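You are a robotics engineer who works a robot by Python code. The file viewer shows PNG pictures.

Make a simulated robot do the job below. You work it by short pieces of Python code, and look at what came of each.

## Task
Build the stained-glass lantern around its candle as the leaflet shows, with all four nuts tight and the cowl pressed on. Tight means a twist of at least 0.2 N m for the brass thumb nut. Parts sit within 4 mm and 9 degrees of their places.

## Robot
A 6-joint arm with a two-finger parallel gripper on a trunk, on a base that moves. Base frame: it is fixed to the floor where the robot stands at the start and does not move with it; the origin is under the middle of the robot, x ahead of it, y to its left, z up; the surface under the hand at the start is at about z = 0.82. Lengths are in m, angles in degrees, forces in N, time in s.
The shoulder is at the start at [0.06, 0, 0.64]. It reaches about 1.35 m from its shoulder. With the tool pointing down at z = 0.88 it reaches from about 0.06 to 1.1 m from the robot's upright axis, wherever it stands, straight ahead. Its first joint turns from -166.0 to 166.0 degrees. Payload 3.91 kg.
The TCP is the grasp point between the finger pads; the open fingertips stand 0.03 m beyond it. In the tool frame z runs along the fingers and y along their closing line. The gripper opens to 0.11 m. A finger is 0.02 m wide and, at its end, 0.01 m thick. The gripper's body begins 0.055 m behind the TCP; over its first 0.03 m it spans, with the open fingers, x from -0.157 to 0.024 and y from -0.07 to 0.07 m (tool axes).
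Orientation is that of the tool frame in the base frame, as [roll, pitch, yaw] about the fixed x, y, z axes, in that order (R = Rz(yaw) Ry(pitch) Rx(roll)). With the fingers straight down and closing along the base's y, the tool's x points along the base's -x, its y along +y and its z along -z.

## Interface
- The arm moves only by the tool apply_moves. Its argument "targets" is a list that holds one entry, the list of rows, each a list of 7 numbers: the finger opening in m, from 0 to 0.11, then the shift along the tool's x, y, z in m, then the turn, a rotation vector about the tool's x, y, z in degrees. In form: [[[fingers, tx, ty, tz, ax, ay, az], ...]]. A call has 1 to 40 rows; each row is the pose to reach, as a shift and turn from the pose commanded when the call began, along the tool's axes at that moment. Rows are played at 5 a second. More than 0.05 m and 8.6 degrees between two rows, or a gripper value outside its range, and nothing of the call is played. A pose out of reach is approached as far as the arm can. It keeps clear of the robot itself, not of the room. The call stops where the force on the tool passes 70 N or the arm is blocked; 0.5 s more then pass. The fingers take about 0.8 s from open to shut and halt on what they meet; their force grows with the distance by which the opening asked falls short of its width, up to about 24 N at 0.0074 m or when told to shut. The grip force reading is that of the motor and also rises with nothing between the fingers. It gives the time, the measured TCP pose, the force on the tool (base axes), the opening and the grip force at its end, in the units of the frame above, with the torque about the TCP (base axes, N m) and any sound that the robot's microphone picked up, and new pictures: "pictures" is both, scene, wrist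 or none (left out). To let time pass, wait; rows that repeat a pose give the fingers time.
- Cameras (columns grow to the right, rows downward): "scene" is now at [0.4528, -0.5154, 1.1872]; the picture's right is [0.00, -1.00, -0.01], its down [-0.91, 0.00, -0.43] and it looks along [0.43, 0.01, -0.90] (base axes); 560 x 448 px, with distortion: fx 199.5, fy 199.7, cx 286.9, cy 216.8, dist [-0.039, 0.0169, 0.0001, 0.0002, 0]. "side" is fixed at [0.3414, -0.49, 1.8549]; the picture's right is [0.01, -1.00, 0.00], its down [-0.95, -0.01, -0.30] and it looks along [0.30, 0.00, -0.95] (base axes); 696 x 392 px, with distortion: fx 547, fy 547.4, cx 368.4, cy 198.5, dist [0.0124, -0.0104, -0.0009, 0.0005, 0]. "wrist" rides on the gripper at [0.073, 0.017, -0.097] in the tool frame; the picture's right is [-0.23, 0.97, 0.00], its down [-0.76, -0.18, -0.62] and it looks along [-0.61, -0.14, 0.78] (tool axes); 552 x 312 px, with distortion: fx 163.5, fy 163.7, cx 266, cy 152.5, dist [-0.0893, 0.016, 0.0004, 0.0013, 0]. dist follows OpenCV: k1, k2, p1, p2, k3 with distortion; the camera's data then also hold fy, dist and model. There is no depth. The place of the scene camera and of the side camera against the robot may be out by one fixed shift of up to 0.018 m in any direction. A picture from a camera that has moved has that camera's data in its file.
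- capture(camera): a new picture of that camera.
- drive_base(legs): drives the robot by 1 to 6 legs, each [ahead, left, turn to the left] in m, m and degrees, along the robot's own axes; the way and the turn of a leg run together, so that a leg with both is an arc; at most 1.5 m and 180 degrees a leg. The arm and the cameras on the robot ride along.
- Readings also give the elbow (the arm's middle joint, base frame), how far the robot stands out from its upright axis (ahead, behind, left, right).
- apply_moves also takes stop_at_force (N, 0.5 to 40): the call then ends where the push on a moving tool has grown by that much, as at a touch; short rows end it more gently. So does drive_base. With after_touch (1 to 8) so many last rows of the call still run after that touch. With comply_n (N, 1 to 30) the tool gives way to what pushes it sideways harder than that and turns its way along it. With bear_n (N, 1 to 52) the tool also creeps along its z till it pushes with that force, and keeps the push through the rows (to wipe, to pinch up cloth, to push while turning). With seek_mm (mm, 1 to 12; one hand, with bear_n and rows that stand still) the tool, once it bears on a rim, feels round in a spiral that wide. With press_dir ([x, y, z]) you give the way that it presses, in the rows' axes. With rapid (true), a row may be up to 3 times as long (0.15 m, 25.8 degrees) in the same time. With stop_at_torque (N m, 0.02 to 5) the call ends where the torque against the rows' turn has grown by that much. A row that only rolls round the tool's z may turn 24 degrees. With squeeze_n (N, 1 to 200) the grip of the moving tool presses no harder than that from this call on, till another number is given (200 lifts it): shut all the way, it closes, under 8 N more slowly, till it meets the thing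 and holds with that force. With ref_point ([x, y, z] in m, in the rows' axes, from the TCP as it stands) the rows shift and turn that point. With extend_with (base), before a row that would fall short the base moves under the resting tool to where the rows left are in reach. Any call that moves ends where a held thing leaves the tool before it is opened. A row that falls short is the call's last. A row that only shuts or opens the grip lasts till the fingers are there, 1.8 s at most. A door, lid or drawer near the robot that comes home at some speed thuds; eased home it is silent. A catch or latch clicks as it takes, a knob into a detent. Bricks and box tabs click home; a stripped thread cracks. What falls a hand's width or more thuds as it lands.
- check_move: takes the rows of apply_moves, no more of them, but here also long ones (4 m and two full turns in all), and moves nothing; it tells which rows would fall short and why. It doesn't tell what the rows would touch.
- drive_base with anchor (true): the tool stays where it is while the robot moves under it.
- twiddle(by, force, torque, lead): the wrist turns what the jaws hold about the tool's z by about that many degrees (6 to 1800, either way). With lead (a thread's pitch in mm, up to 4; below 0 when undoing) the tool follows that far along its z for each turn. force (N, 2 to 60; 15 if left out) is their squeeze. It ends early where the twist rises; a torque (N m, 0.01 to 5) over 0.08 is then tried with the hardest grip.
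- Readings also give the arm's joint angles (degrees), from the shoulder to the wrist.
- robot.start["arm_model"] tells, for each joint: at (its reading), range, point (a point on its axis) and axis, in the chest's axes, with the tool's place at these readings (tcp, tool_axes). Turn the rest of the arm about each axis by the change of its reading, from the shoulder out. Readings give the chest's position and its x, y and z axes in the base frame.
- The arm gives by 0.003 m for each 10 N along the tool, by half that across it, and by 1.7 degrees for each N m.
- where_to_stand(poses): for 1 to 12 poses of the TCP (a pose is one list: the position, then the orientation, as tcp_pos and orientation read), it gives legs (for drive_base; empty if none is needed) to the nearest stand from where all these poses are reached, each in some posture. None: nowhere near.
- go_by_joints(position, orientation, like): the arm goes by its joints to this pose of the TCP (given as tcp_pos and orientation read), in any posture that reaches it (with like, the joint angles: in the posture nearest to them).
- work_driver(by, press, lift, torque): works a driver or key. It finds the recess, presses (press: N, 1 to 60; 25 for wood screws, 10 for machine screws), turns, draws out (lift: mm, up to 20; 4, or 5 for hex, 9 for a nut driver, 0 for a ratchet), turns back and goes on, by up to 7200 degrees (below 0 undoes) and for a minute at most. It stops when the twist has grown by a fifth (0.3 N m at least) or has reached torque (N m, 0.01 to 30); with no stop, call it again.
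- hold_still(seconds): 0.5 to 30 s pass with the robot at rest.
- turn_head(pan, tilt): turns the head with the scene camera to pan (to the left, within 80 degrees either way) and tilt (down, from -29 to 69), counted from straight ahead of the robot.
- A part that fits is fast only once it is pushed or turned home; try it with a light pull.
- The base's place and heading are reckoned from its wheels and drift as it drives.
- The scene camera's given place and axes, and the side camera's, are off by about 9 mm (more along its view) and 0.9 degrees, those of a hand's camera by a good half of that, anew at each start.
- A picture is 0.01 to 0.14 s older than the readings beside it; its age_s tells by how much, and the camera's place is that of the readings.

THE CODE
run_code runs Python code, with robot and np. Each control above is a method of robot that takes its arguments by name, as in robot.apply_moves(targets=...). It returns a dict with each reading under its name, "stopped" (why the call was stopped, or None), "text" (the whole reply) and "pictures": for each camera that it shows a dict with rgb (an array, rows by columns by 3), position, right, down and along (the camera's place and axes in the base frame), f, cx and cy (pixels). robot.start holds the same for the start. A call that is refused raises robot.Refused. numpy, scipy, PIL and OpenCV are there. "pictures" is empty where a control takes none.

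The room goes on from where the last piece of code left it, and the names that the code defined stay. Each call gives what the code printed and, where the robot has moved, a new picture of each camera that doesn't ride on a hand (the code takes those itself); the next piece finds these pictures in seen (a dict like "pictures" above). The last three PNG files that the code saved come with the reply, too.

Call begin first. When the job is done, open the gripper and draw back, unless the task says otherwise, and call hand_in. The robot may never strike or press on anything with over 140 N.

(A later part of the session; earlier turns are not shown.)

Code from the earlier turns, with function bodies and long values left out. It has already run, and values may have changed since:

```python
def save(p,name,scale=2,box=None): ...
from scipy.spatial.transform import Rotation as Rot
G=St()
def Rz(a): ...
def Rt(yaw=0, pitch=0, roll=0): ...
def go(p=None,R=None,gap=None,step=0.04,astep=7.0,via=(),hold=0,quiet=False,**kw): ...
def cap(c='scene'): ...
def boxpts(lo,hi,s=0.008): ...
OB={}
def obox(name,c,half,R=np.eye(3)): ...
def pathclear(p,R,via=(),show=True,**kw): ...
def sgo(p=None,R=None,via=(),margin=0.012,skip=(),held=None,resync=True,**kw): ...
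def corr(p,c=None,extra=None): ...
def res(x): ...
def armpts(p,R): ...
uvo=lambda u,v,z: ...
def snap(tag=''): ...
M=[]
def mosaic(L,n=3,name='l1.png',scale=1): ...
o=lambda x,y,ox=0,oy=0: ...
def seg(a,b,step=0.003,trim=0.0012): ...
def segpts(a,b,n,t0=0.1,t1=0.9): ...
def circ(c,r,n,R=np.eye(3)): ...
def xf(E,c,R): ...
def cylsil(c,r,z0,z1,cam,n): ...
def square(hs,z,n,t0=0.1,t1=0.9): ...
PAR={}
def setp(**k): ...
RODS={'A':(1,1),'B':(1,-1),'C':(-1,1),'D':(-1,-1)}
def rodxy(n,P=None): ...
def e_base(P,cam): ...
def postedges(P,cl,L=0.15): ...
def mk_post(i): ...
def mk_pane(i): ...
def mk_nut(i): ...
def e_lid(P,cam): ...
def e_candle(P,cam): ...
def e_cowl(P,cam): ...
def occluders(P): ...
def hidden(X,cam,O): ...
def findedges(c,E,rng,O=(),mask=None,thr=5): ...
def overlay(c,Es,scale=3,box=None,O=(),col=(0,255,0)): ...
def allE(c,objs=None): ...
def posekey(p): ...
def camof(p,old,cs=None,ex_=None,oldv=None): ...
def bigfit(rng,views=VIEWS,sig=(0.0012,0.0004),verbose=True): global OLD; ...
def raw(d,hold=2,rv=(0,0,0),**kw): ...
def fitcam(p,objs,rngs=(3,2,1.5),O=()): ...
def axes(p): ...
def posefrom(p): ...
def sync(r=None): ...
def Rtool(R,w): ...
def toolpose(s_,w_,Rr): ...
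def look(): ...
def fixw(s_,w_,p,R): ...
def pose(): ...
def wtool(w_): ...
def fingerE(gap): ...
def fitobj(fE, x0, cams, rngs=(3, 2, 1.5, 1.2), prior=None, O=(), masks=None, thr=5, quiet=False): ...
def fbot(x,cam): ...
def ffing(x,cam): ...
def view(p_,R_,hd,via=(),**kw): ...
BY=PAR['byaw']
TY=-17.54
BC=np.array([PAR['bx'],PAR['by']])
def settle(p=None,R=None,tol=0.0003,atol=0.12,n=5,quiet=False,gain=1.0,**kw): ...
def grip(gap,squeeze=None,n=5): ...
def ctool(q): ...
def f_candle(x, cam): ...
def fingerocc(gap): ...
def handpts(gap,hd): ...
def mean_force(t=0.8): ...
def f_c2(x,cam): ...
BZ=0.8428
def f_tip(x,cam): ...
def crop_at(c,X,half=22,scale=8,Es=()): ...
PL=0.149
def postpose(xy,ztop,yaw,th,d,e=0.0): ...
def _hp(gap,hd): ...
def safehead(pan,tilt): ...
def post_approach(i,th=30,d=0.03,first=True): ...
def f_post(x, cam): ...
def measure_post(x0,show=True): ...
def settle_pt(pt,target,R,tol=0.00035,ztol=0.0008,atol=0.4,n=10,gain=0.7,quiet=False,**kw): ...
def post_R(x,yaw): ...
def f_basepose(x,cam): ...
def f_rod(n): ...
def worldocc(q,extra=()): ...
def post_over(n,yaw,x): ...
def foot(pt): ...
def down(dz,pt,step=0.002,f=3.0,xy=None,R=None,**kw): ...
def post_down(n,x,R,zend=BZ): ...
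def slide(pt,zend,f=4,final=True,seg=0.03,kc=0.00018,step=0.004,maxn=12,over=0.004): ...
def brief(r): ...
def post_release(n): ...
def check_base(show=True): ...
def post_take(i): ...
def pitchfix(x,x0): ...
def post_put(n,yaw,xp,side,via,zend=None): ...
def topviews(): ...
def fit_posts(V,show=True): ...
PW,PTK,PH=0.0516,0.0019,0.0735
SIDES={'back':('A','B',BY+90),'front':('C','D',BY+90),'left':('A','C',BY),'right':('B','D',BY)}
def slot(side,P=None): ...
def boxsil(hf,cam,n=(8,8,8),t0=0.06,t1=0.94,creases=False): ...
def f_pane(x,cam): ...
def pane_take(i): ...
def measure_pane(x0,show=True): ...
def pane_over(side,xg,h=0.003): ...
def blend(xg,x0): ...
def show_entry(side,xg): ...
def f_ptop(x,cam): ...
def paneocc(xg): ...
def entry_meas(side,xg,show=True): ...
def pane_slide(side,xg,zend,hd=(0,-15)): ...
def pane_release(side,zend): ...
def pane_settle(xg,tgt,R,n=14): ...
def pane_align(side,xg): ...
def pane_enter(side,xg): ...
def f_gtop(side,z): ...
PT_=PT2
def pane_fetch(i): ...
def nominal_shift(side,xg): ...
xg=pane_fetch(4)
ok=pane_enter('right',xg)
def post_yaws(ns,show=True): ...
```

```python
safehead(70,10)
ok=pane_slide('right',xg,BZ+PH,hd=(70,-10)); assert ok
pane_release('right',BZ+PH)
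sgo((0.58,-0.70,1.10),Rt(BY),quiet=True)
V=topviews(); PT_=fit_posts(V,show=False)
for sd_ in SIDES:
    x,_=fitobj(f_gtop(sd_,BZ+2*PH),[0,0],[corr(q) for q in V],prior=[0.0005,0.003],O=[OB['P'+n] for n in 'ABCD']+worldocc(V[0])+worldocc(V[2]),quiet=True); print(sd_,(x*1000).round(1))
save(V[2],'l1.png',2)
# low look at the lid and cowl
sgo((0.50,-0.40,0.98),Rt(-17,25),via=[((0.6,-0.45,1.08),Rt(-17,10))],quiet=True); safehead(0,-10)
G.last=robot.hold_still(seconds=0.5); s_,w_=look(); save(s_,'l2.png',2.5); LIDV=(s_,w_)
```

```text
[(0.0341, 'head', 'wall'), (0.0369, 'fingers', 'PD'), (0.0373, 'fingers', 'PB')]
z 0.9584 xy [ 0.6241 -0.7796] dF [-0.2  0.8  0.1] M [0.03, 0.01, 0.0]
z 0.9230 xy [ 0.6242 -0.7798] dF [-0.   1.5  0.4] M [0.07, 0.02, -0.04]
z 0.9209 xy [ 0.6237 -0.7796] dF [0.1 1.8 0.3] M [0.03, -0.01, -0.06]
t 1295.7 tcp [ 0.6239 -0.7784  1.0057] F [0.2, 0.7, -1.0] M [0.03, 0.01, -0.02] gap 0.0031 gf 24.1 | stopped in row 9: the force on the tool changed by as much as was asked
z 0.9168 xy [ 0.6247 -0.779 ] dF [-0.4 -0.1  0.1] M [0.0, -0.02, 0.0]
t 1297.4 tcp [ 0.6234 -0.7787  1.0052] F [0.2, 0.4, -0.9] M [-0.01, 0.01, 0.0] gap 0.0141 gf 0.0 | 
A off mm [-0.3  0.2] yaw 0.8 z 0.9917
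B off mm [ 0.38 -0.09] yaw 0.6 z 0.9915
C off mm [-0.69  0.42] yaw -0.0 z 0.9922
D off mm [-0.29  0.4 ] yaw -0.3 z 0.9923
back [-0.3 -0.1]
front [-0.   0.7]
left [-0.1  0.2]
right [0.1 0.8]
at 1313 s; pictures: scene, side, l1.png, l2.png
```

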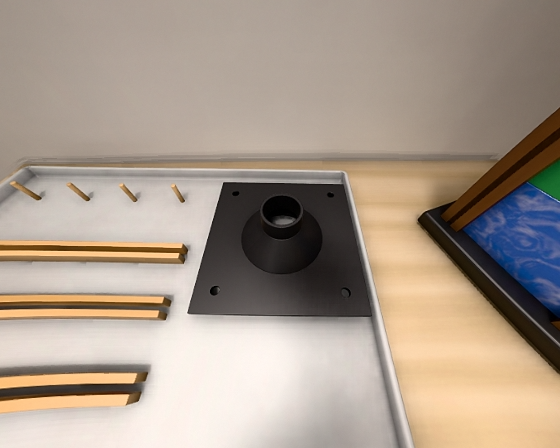

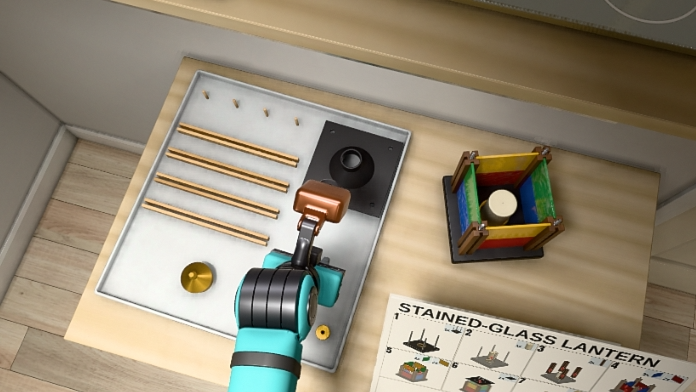

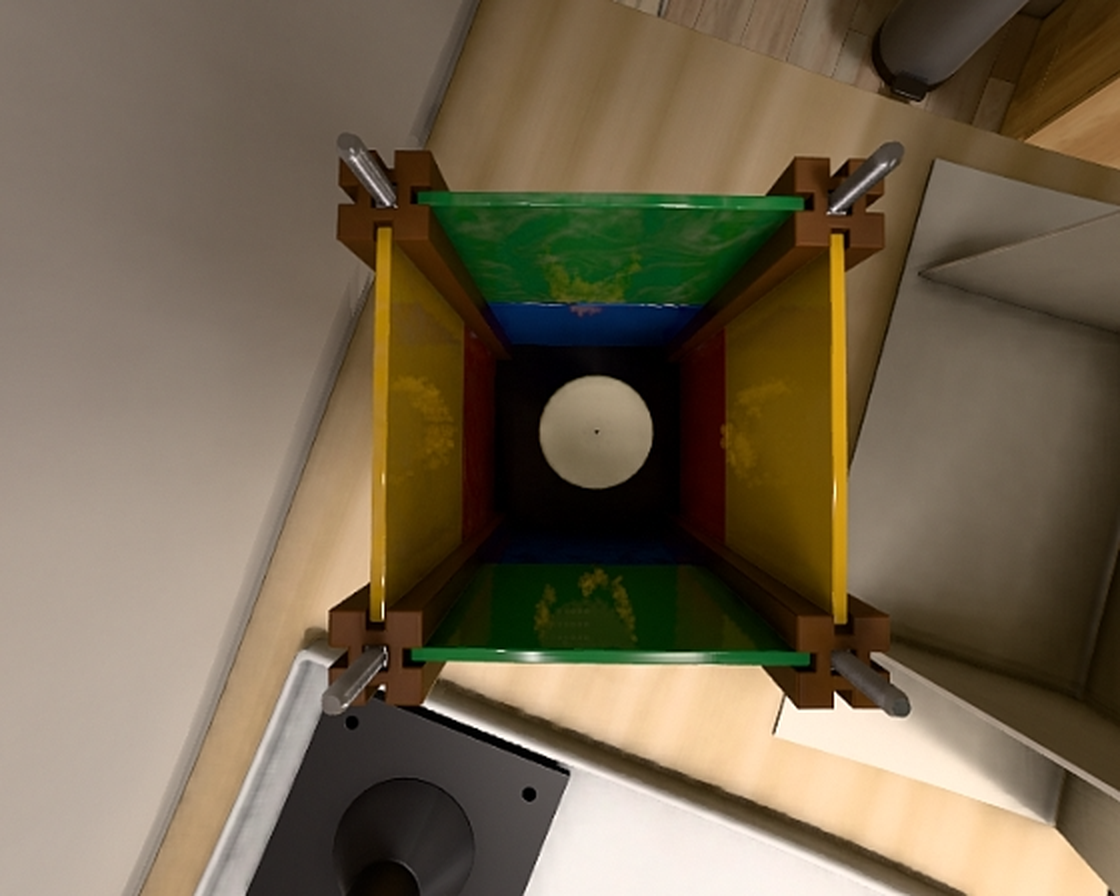

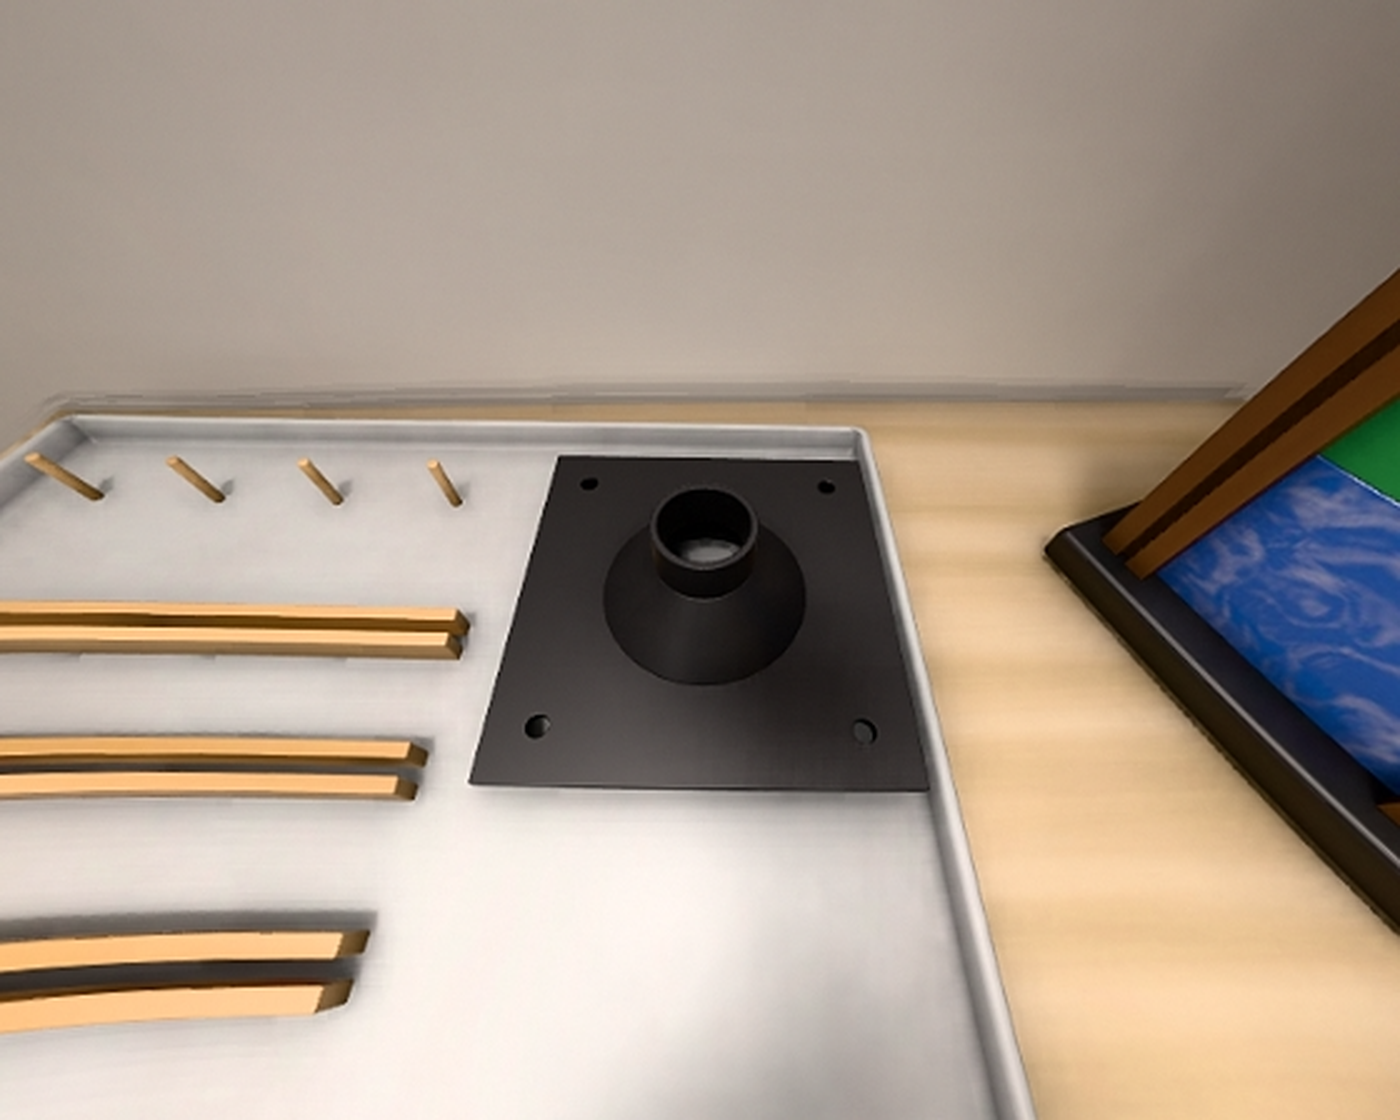

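```python
LC=np.array([PAR['lx'],PAR['ly']])
def f_chim(x,cam):
    E=np.vstack([circ([*LC,x[0]],x[1],20),circ([*LC,x[0]],x[2],20),cylsil(LC,x[1],x[3]+0.002,x[0]-0.002,cam,6),circ([*LC,x[3]],x[1],20),circ([*LC,PAR['lz']],x[4],30)])
    for a_,b_ in ((52,72),):
        e=E[a_:b_]; bad=((cam[:2]-e[:,:2])*(e[:,:2]-LC)).sum(1)<0; E[a_:b_][bad,2]+=10
    return E
cams=[corr(LIDV[0]),camof(M[14][0],0),camof(M[1][0],0),camof(M[13][0],0)]
xch,_=fitobj(f_chim,[0.888,0.0185,0.0155,0.869,0.041],cams,prior=[0.001,0.001,0.001,0.004,0.002],thr=3)
save(np.hstack([crop_at(c,[*LC,0.87],55,5,[f_chim(xch,c['position'])]) for c in cams[:3]]),'l1.png',1)
R_=Rt(TY+90); p_=np.array([*LC,0.872+0.03]); sk=[('fingers','chim')]
sgo(p_+[0,0,0.05],R_,via=[((0.62,-0.40,1.03),Rt(20,10))],gap=0.06,quiet=True)
sgo(p_,R_,skip=sk,step=0.006,stop_at_force=4,quiet=True); settle(p_,R_,tol=0.0004,atol=0.25,gain=0.7,n=8)
s_,w_=look(); save(w_,'l2.png',2.5)
```

```text
n [80, 77, 77, 81] med 0.14 x [0.888  0.0171 0.0171 0.8643 0.0439] sd [0.0001 0.0001 0.0001 0.0003 0.0001]
settled 7 [0.29 0.06 0.6 ] ang [-0.21  0.06 -0.09]
at 1329 s; pictures: scene, side, l1.png, l2.png
```

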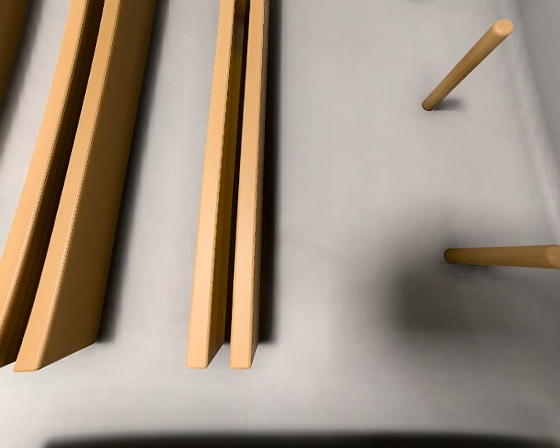

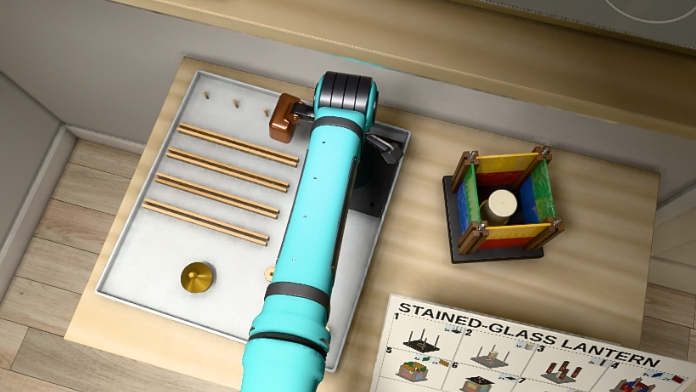

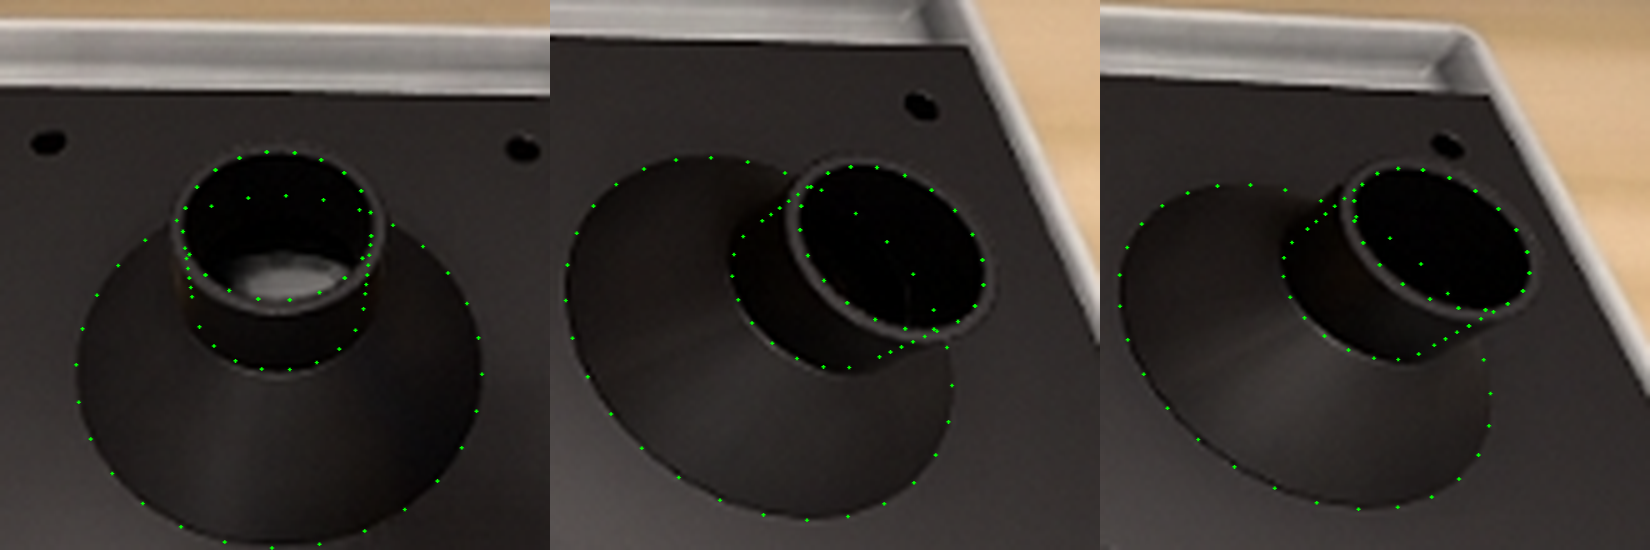

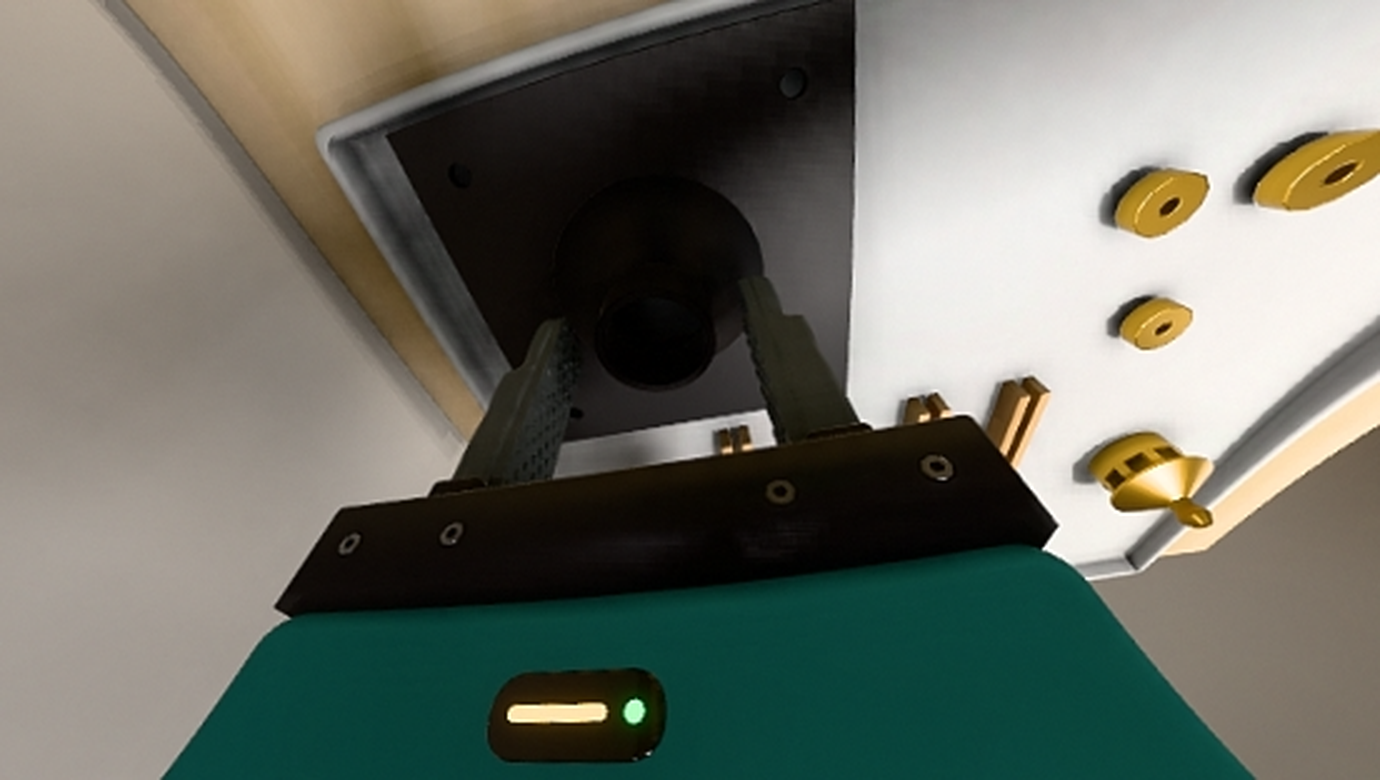

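```python
G.F0=mean_force(1.0)
grip(0.0,7,7); grip(0.0,200,4); sync()
G.Rl=G.R.T@Rz(PAR['lyaw']); xl0=np.r_[G.R.T@(np.array([*LC,PAR['lz']])-G.p),0,0,0]
OB.pop('lid'); OB.pop('chim'); G.held=boxpts([-0.08,-0.08,-0.006],[0.08,0.08,0])@G.Rl.T+xl0[:3]
r=go(G.p+[0,0,0.03],step=0.003,stop_at_force=15,quiet=True); print('weight',mean_force(1.0)-G.F0,G.last['moment']); assert not r['stopped']
sgo(G.p+[-0.03,0.03,0.07],held=G.held,step=0.015,quiet=True); safehead(0,8)
def f_lidh(x,cam):
    R=Rot.from_rotvec(x[3:6]).as_matrix()@G.Rl
    E=[square(0.08,0,20)]+[circ([s[0]*0.06,s[1]*0.06,0],0.0042,12) for s in RODS.values()]+[circ([0,0,0.0452],0.0171,20),circ([0,0,0],0.0439,30)]
    return xf(np.vstack(E),x[:3],R)
def measure_lid(x0):
    G.last=robot.hold_still(seconds=0.5); s_,w_=look(); cs,cw=ctool(s_),ctool(w_); O=fingerocc(0.039)
    O.append((x0[:3]+[0,0,-0.022],np.array([0.015,0.015,0.02]),np.eye(3)))
    x,sd=fitobj(f_lidh,x0,[cw,cs],prior=[0.002]*3+[0.02]*3,O=O,rngs=(4,3,2,1.5),thr=3)
    save(np.hstack([overlay(cw,[f_lidh(x,None)],4,(120,0,400,224),O=O),overlay(cs,[f_lidh(x,None)],2,(60,0,500,448),O=O)]),'l1.png',0.85)
    return x
print(xl0); xl=measure_lid(xl0)
```

```text
t 1333.0 tcp [ 0.7164 -0.4538  0.9019] F [-0.4, -1.5, 0.8] M [-0.08, -0.15, -0.01] gap 0.0401 gf 6.9 | 
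t 1333.9 tcp [ 0.7164 -0.4535  0.9019] F [0.1, -0.9, 1.1] M [-0.11, -0.27, -0.05] gap 0.0395 gf 23.6 | 
weight [-0.07  0.14 -3.56] [0.01, 0.03, -0.02]
[0.0002 0.0007 0.0599 0.     0.     0.    ]
n [135, 56] med 0.33 x [-0.0001  0.0001  0.0597  0.0021 -0.0012  0.0011] sd [0.     0.0001 0.0001 0.0011 0.0016 0.0007]
at 1341 s; pictures: scene, side, l1.png
```

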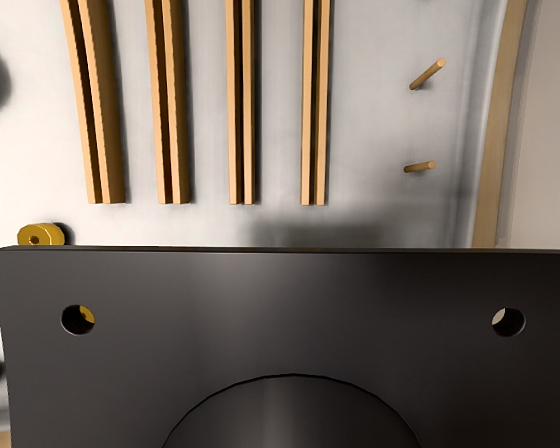

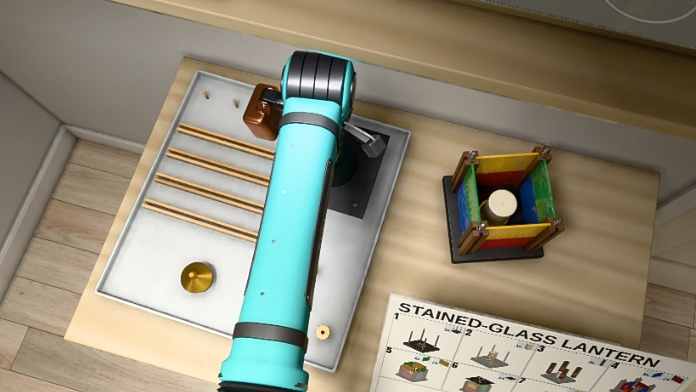

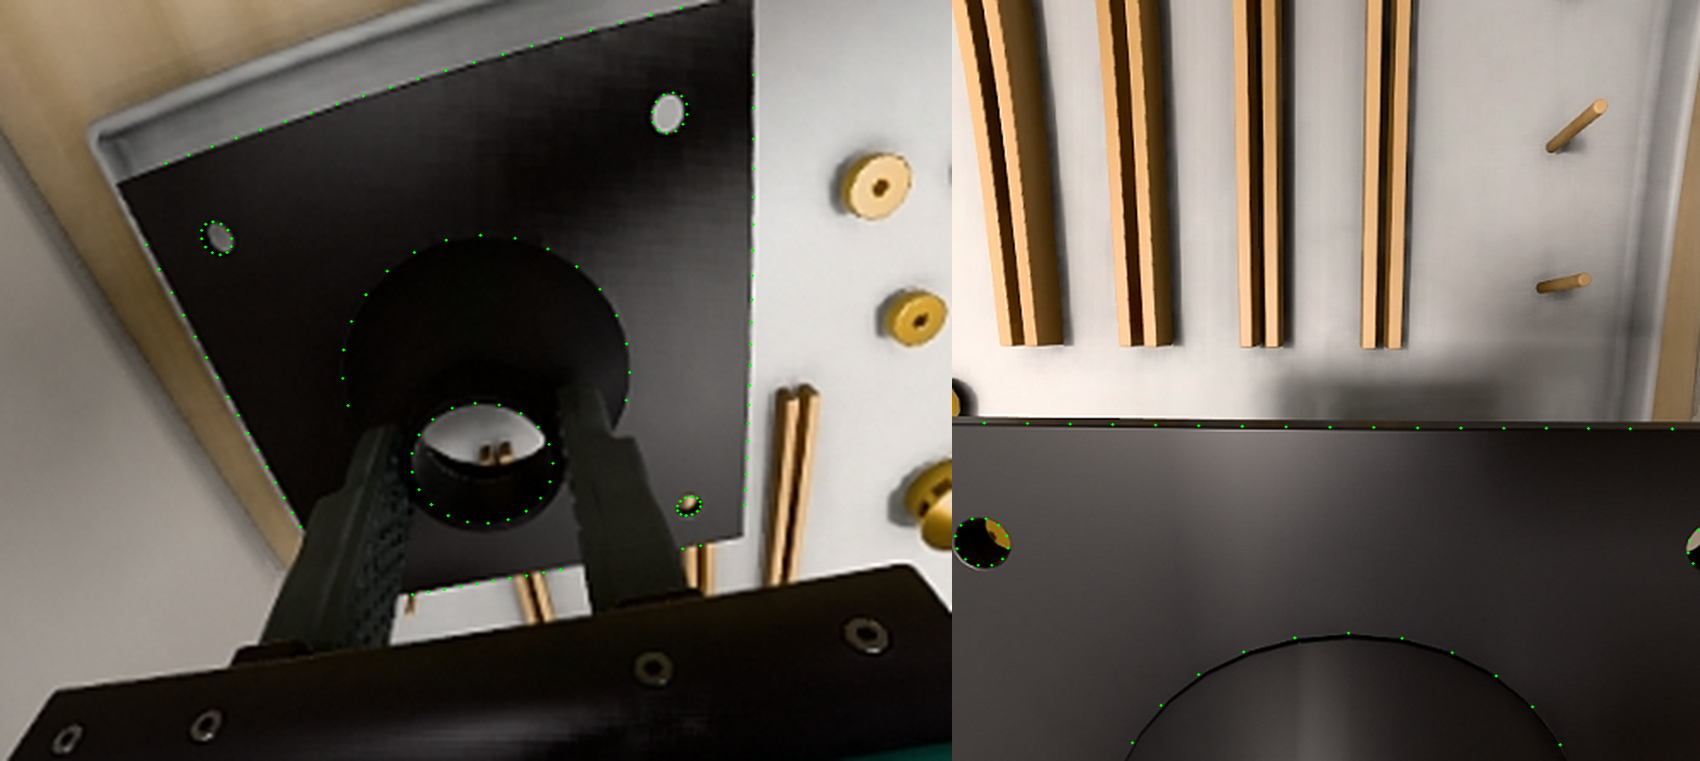

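```python
sgo((0.52,-0.22,1.08),Rt(72.5),held=G.held,step=0.025,astep=5,quiet=True)
G.last=robot.hold_still(seconds=0.5); sd1=cap('side'); s_,w_=look(); save(sd1,'l1.png',4,(260,90,460,250)); save(w_,'l2.png',2.5)
```

```text
at 1345 s; pictures: scene, side, l1.png, l2.png
```

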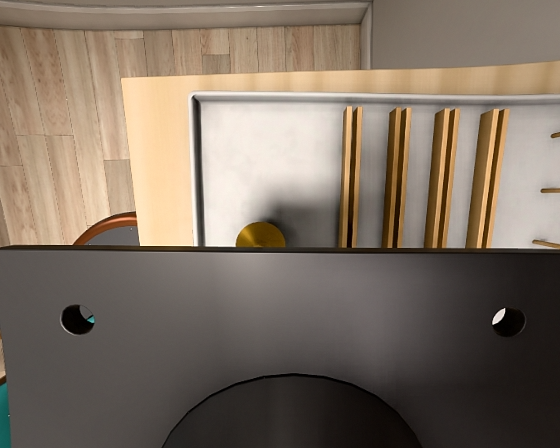

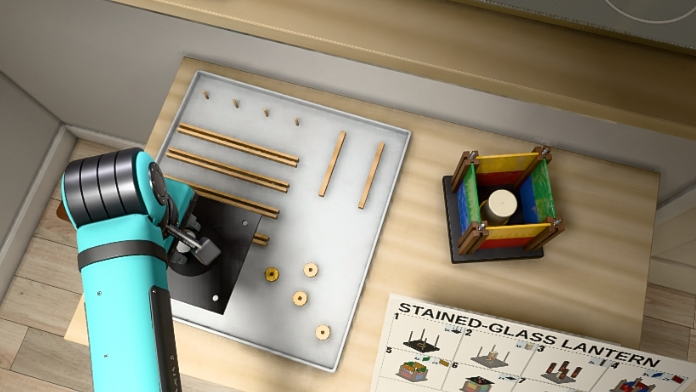

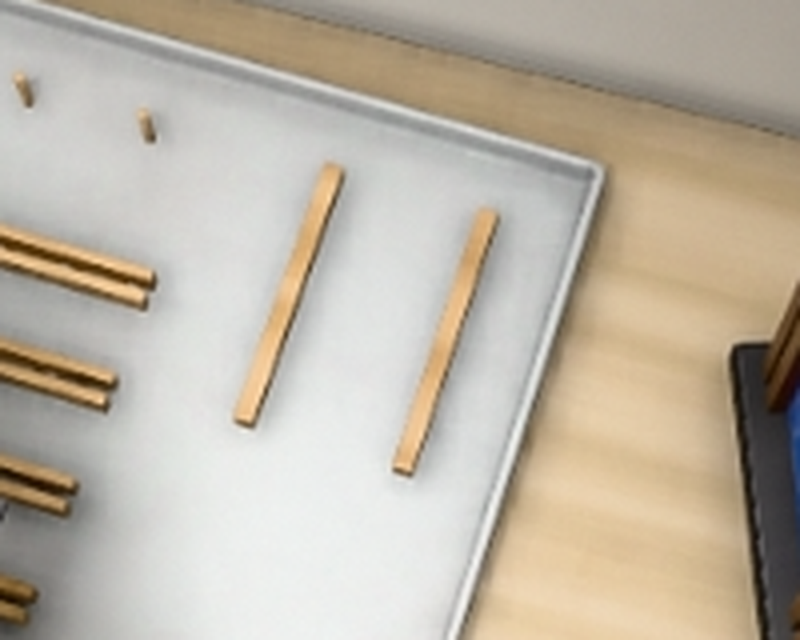

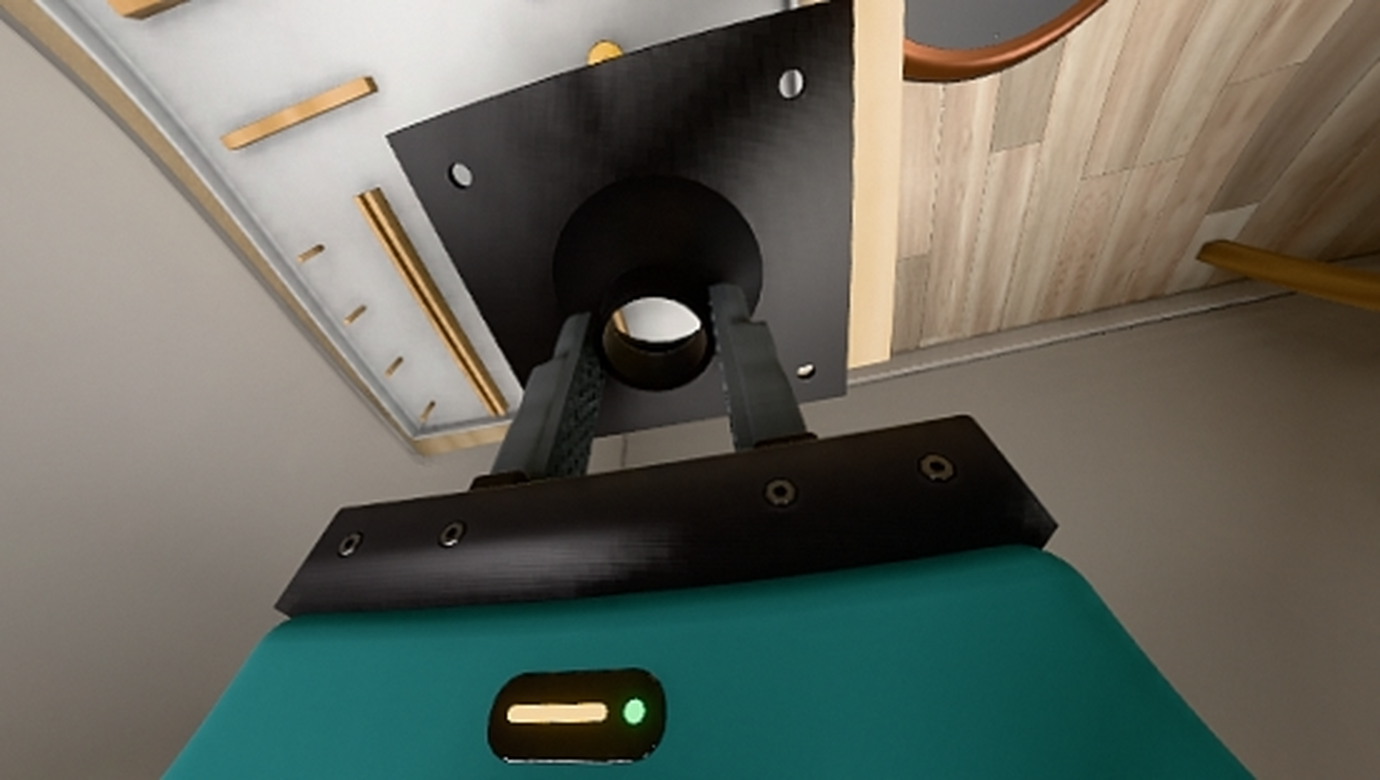

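```python
Rl=Rot.from_rotvec(xl[3:6]).as_matrix()@G.Rl
R_=Rz(BY)@Rl.T; print(Rot.from_matrix(R_@Rt(BY+90).T).as_rotvec())
tgt=np.array([*BC,1.0103+0.008]); p_=tgt-R_@xl[:3]; sk=[('held','rod'+n) for n in 'ABCD']
sgo(p_+[0,0,0.016],R_,via=[((0.61,-0.50,1.095),R_)],held=G.held,step=0.025,astep=5,quiet=True)
xl=measure_lid(xl); Rl=Rot.from_rotvec(xl[3:6]).as_matrix()@G.Rl; R_=Rz(BY)@Rl.T; p_=tgt-R_@xl[:3]
settle_pt(xl[:3],tgt+[0,0,0.014],R_,tol=0.001,ztol=0.002,n=3,quiet=True)
sgo(p_,R_,held=G.held,skip=sk,step=0.003,stop_at_force=4,quiet=True)
settle_pt(xl[:3],tgt,R_,tol=0.0004,ztol=0.001,atol=0.25,n=12)
s_,w_=look()
hol=lambda n: s_['P']+s_['RT']@(xl[:3]+Rl@[RODS[n][0]*0.06,RODS[n][1]*0.06,0])
for n in 'ABCD': print(n,((hol(n)[:2]-rodxy(n))*1000).round(2),hol(n)[2].round(4))
save(np.hstack([crop_at(corr(w_),hol(n),14,16,[circ([*rodxy(n),1.0103],0.002,10)]) for n in 'BD']+[crop_at(corr(s_),hol(n),28,8,[circ([*rodxy(n),1.0103],0.002,10)]) for n in 'AC']),'l2.png',0.9)
```

```text
[-0.0082  0.0026 -0.0004]
n [133, 52] med 0.38 x [-0.      0.      0.0597  0.0022 -0.0009  0.0014] sd [0.     0.0001 0.0001 0.0014 0.0017 0.0008]
settled 3 [-0.39  0.33 -0.36] ang [0.11 0.05 0.06]
A [-0.44  0.4 ] 1.018
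B [-0.32  0.38] 1.0178
C [-0.47  0.28] 1.0181
D [-0.34  0.25] 1.0179
at 1358 s; pictures: scene, side, l1.png, l2.png
```

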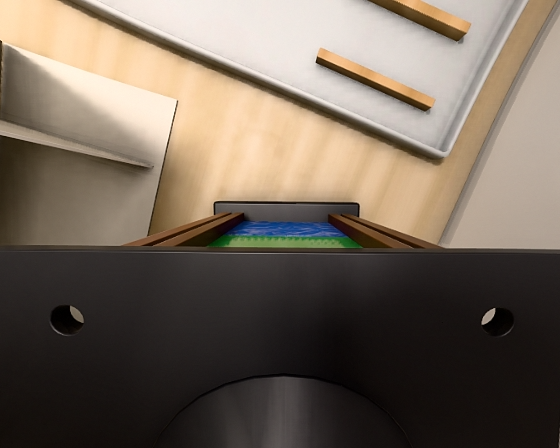

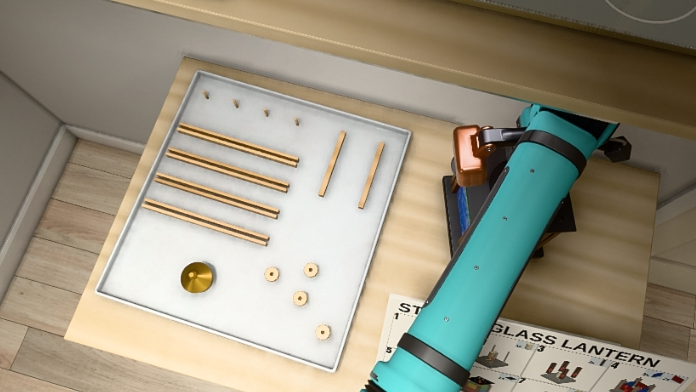

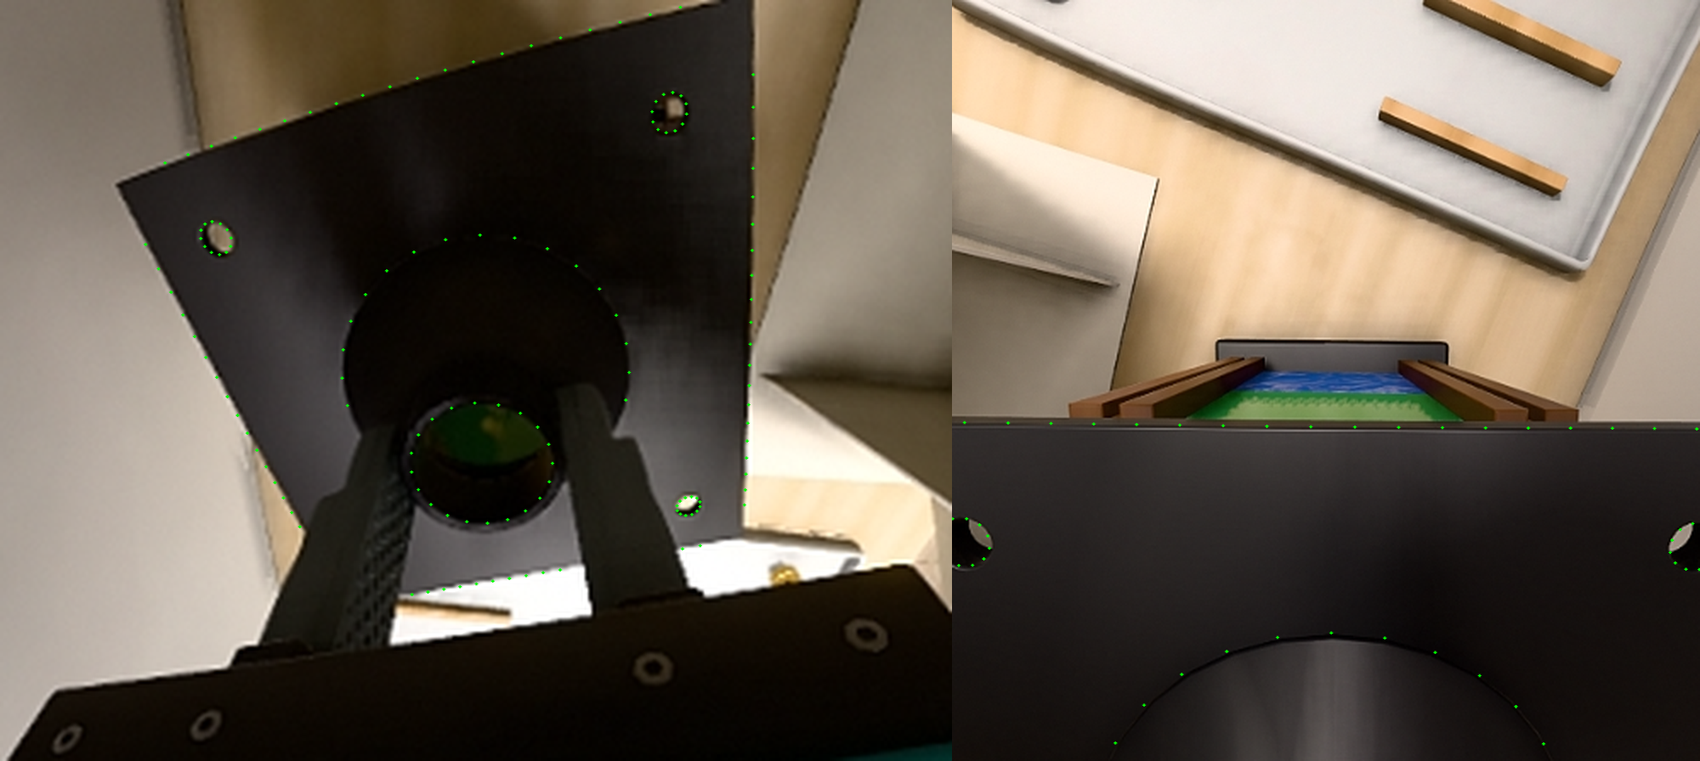

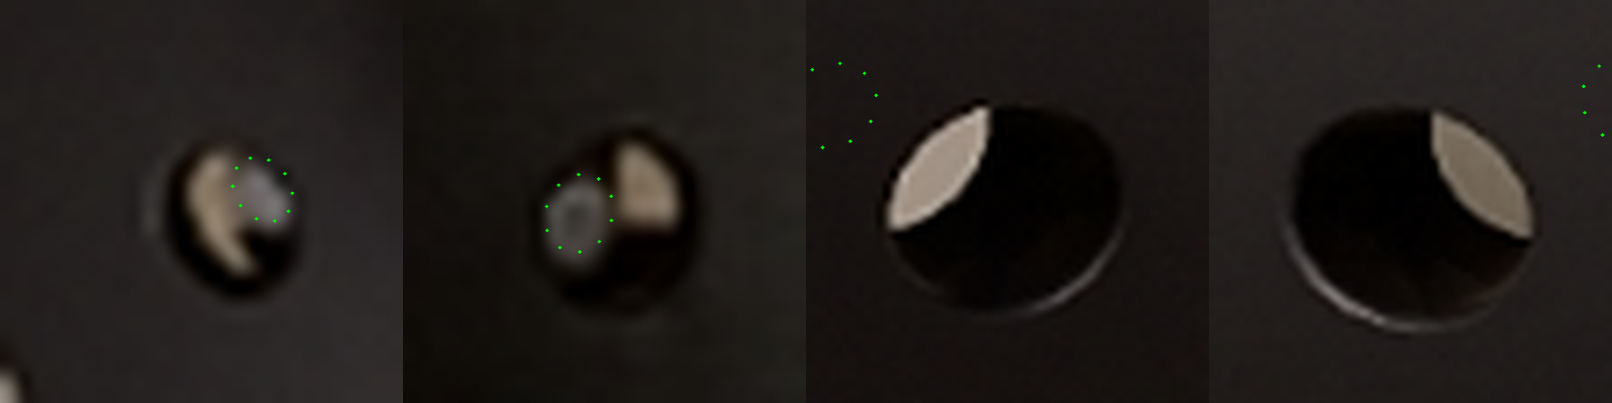

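```python
G.F0=mean_force(1.2)
r=down(0.012,xl[:3],step=0.001,f=3,xy=BC)
if not r['stopped']:
    G.stopped=False; G.stall=0; print(slide(xl[:3],BZ+PL+0.004,f=4))
s_,w_=look(); save(w_,'l1.png',2.5)
```

```text
foot [ 0.6201 -0.7179  1.0058] dF [0.1 0.  0.3] M [-0.01, -0.04, 0.02] 
z 1.0058 xy [ 0.6201 -0.7179] dF [-0.4 -0.1 -0. ] M [-0.02, 0.02, 0.03]
z 1.0001 xy [ 0.6204 -0.7185] dF [-0.1 -0.3  0.3] M [0.01, -0.01, -0.02]
t 1367.0 tcp [ 0.6197 -0.7194  1.0566] F [0.0, -0.5, -1.0] M [0.1, -0.19, 0.01] gap 0.0395 gf 23.9 | stopped in row 8: the force on the tool changed by as much as was asked
z 0.9969 xy [ 0.62   -0.7189] dF [-0.2 -0.1  2. ] M [0.15, -0.08, 0.03]
True
at 1368 s; pictures: scene, side, l1.png
```

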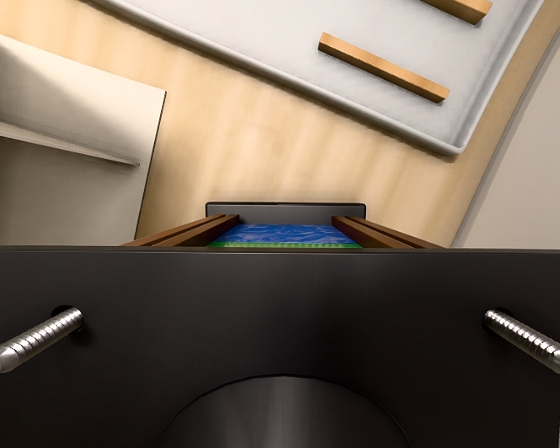

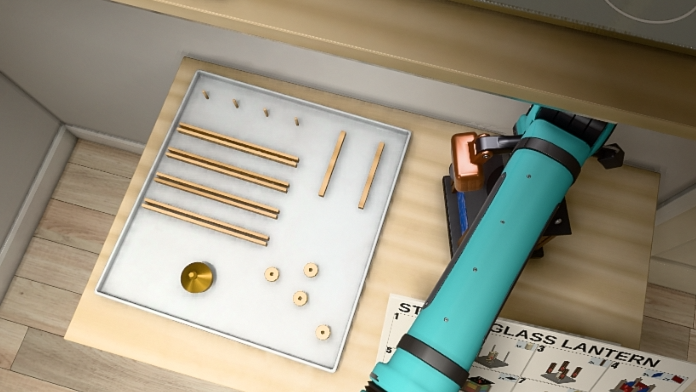

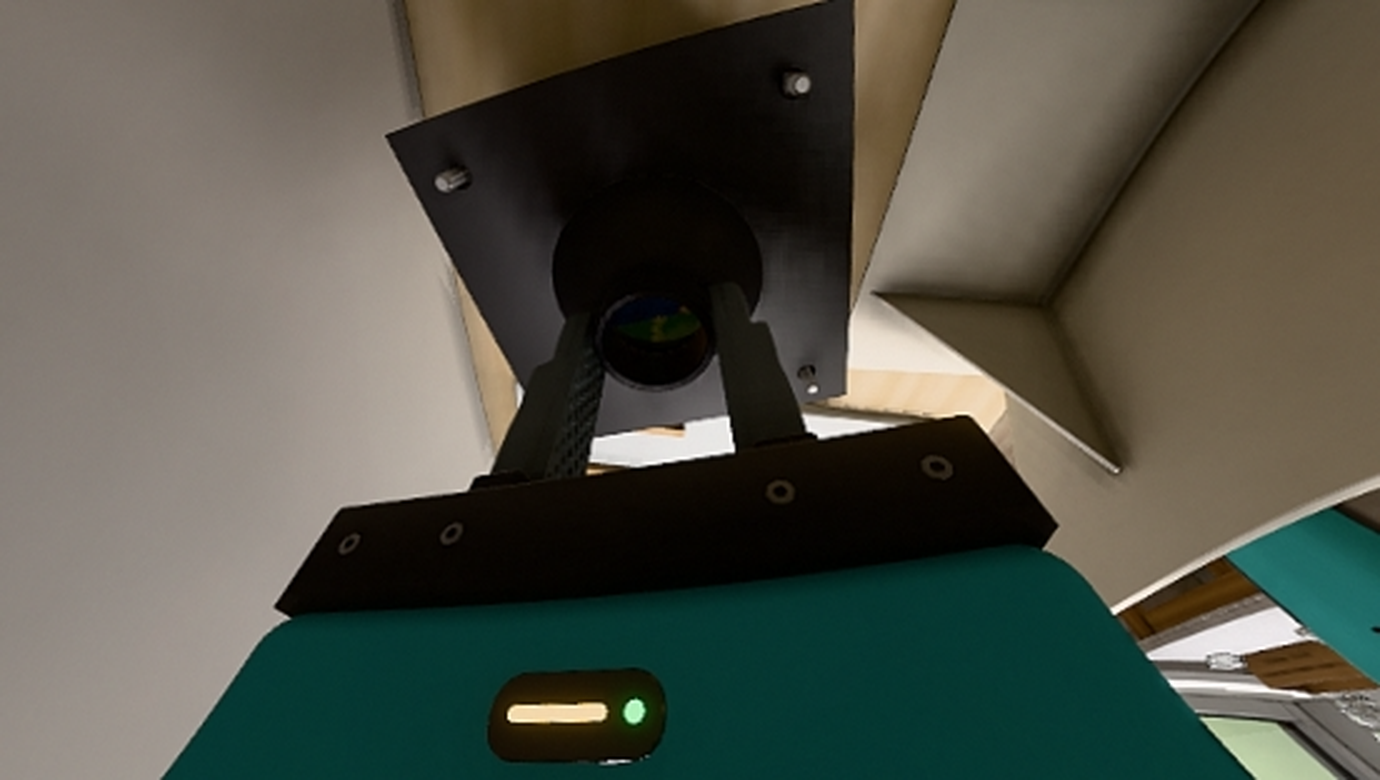

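```python
raw([0,0,-0.0007],hold=1); print(mean_force()-G.F0)
grip(0.06,n=4); sync()
LZ=0.996
obox('lid',[*BC,LZ-0.002],[0.08,0.08,0.002],Rz(BY)); obox('chim',[*BC,LZ+0.0225],[0.02,0.02,0.0228],Rz(BY)); obox('cone',[*BC,LZ+0.006],[0.033,0.033,0.006],Rz(BY))
sgo([G.p[0],G.p[1],1.10],skip=[('fingers','chim'),('fingers','cone')],step=0.01,quiet=True)
V=topviews()
sgo((0.62,-0.60,1.09),Rt(BY-90),quiet=True); G.last=robot.hold_still(seconds=0.5); V+=list(look())
def f_lidw(x,cam):
    R=Rot.from_rotvec(x[3:6]).as_matrix()@Rz(BY)
    E=[square(0.08,0,20),circ([0,0,0.0452],0.0171,20),circ([0,0,0],0.0439,30)]
    return xf(np.vstack(E),x[:3],R)
Ow=sum([worldocc(q) for q in V[::2]],[])
xlw,_=fitobj(f_lidw,[*BC,LZ,0,0,0],[corr(q) for q in V],prior=[0.002]*3+[0.02]*3,O=Ow,thr=3); print(xlw[:2]-BC,np.degrees(xlw[3:]))
TIP={}
for n in 'ABCD':
    f=lambda x,cam: np.vstack([circ([x[0],x[1],1.0103],0.002,12),cylsil(x,0.0028,0.999,1.008,cam,8)])
    x,_=fitobj(f,rodxy(n),[corr(q) for q in V],prior=[0.001,0.001],O=Ow+[OB['chim']],thr=4,rngs=(2,1.5,1.5),quiet=True); TIP[n]=x; print(n,((x-rodxy(n))*1000).round(2))
save(V[4],'l1.png',2)
```

```text
[-0.5   0.04  1.69]
t 1370.2 tcp [ 0.62   -0.7196  1.0562] F [-0.2, 0.3, -0.1] M [0.01, -0.03, -0.02] gap 0.0597 gf 0.0 | 
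n [107, 64, 115, 9, 89, 17] med 0.25 x [ 0.62   -0.7189  0.9966  0.0001  0.0011  0.0059] sd [0.     0.     0.     0.0004 0.0005 0.0005]
[-0.0003  0.0001] [0.0068 0.0653 0.3381]
A [-0.3   0.07]
B [-0.15  0.12]
C [-0.29  0.02]
D [-0.15  0.03]
at 1382 s; pictures: scene, side, l1.png
```

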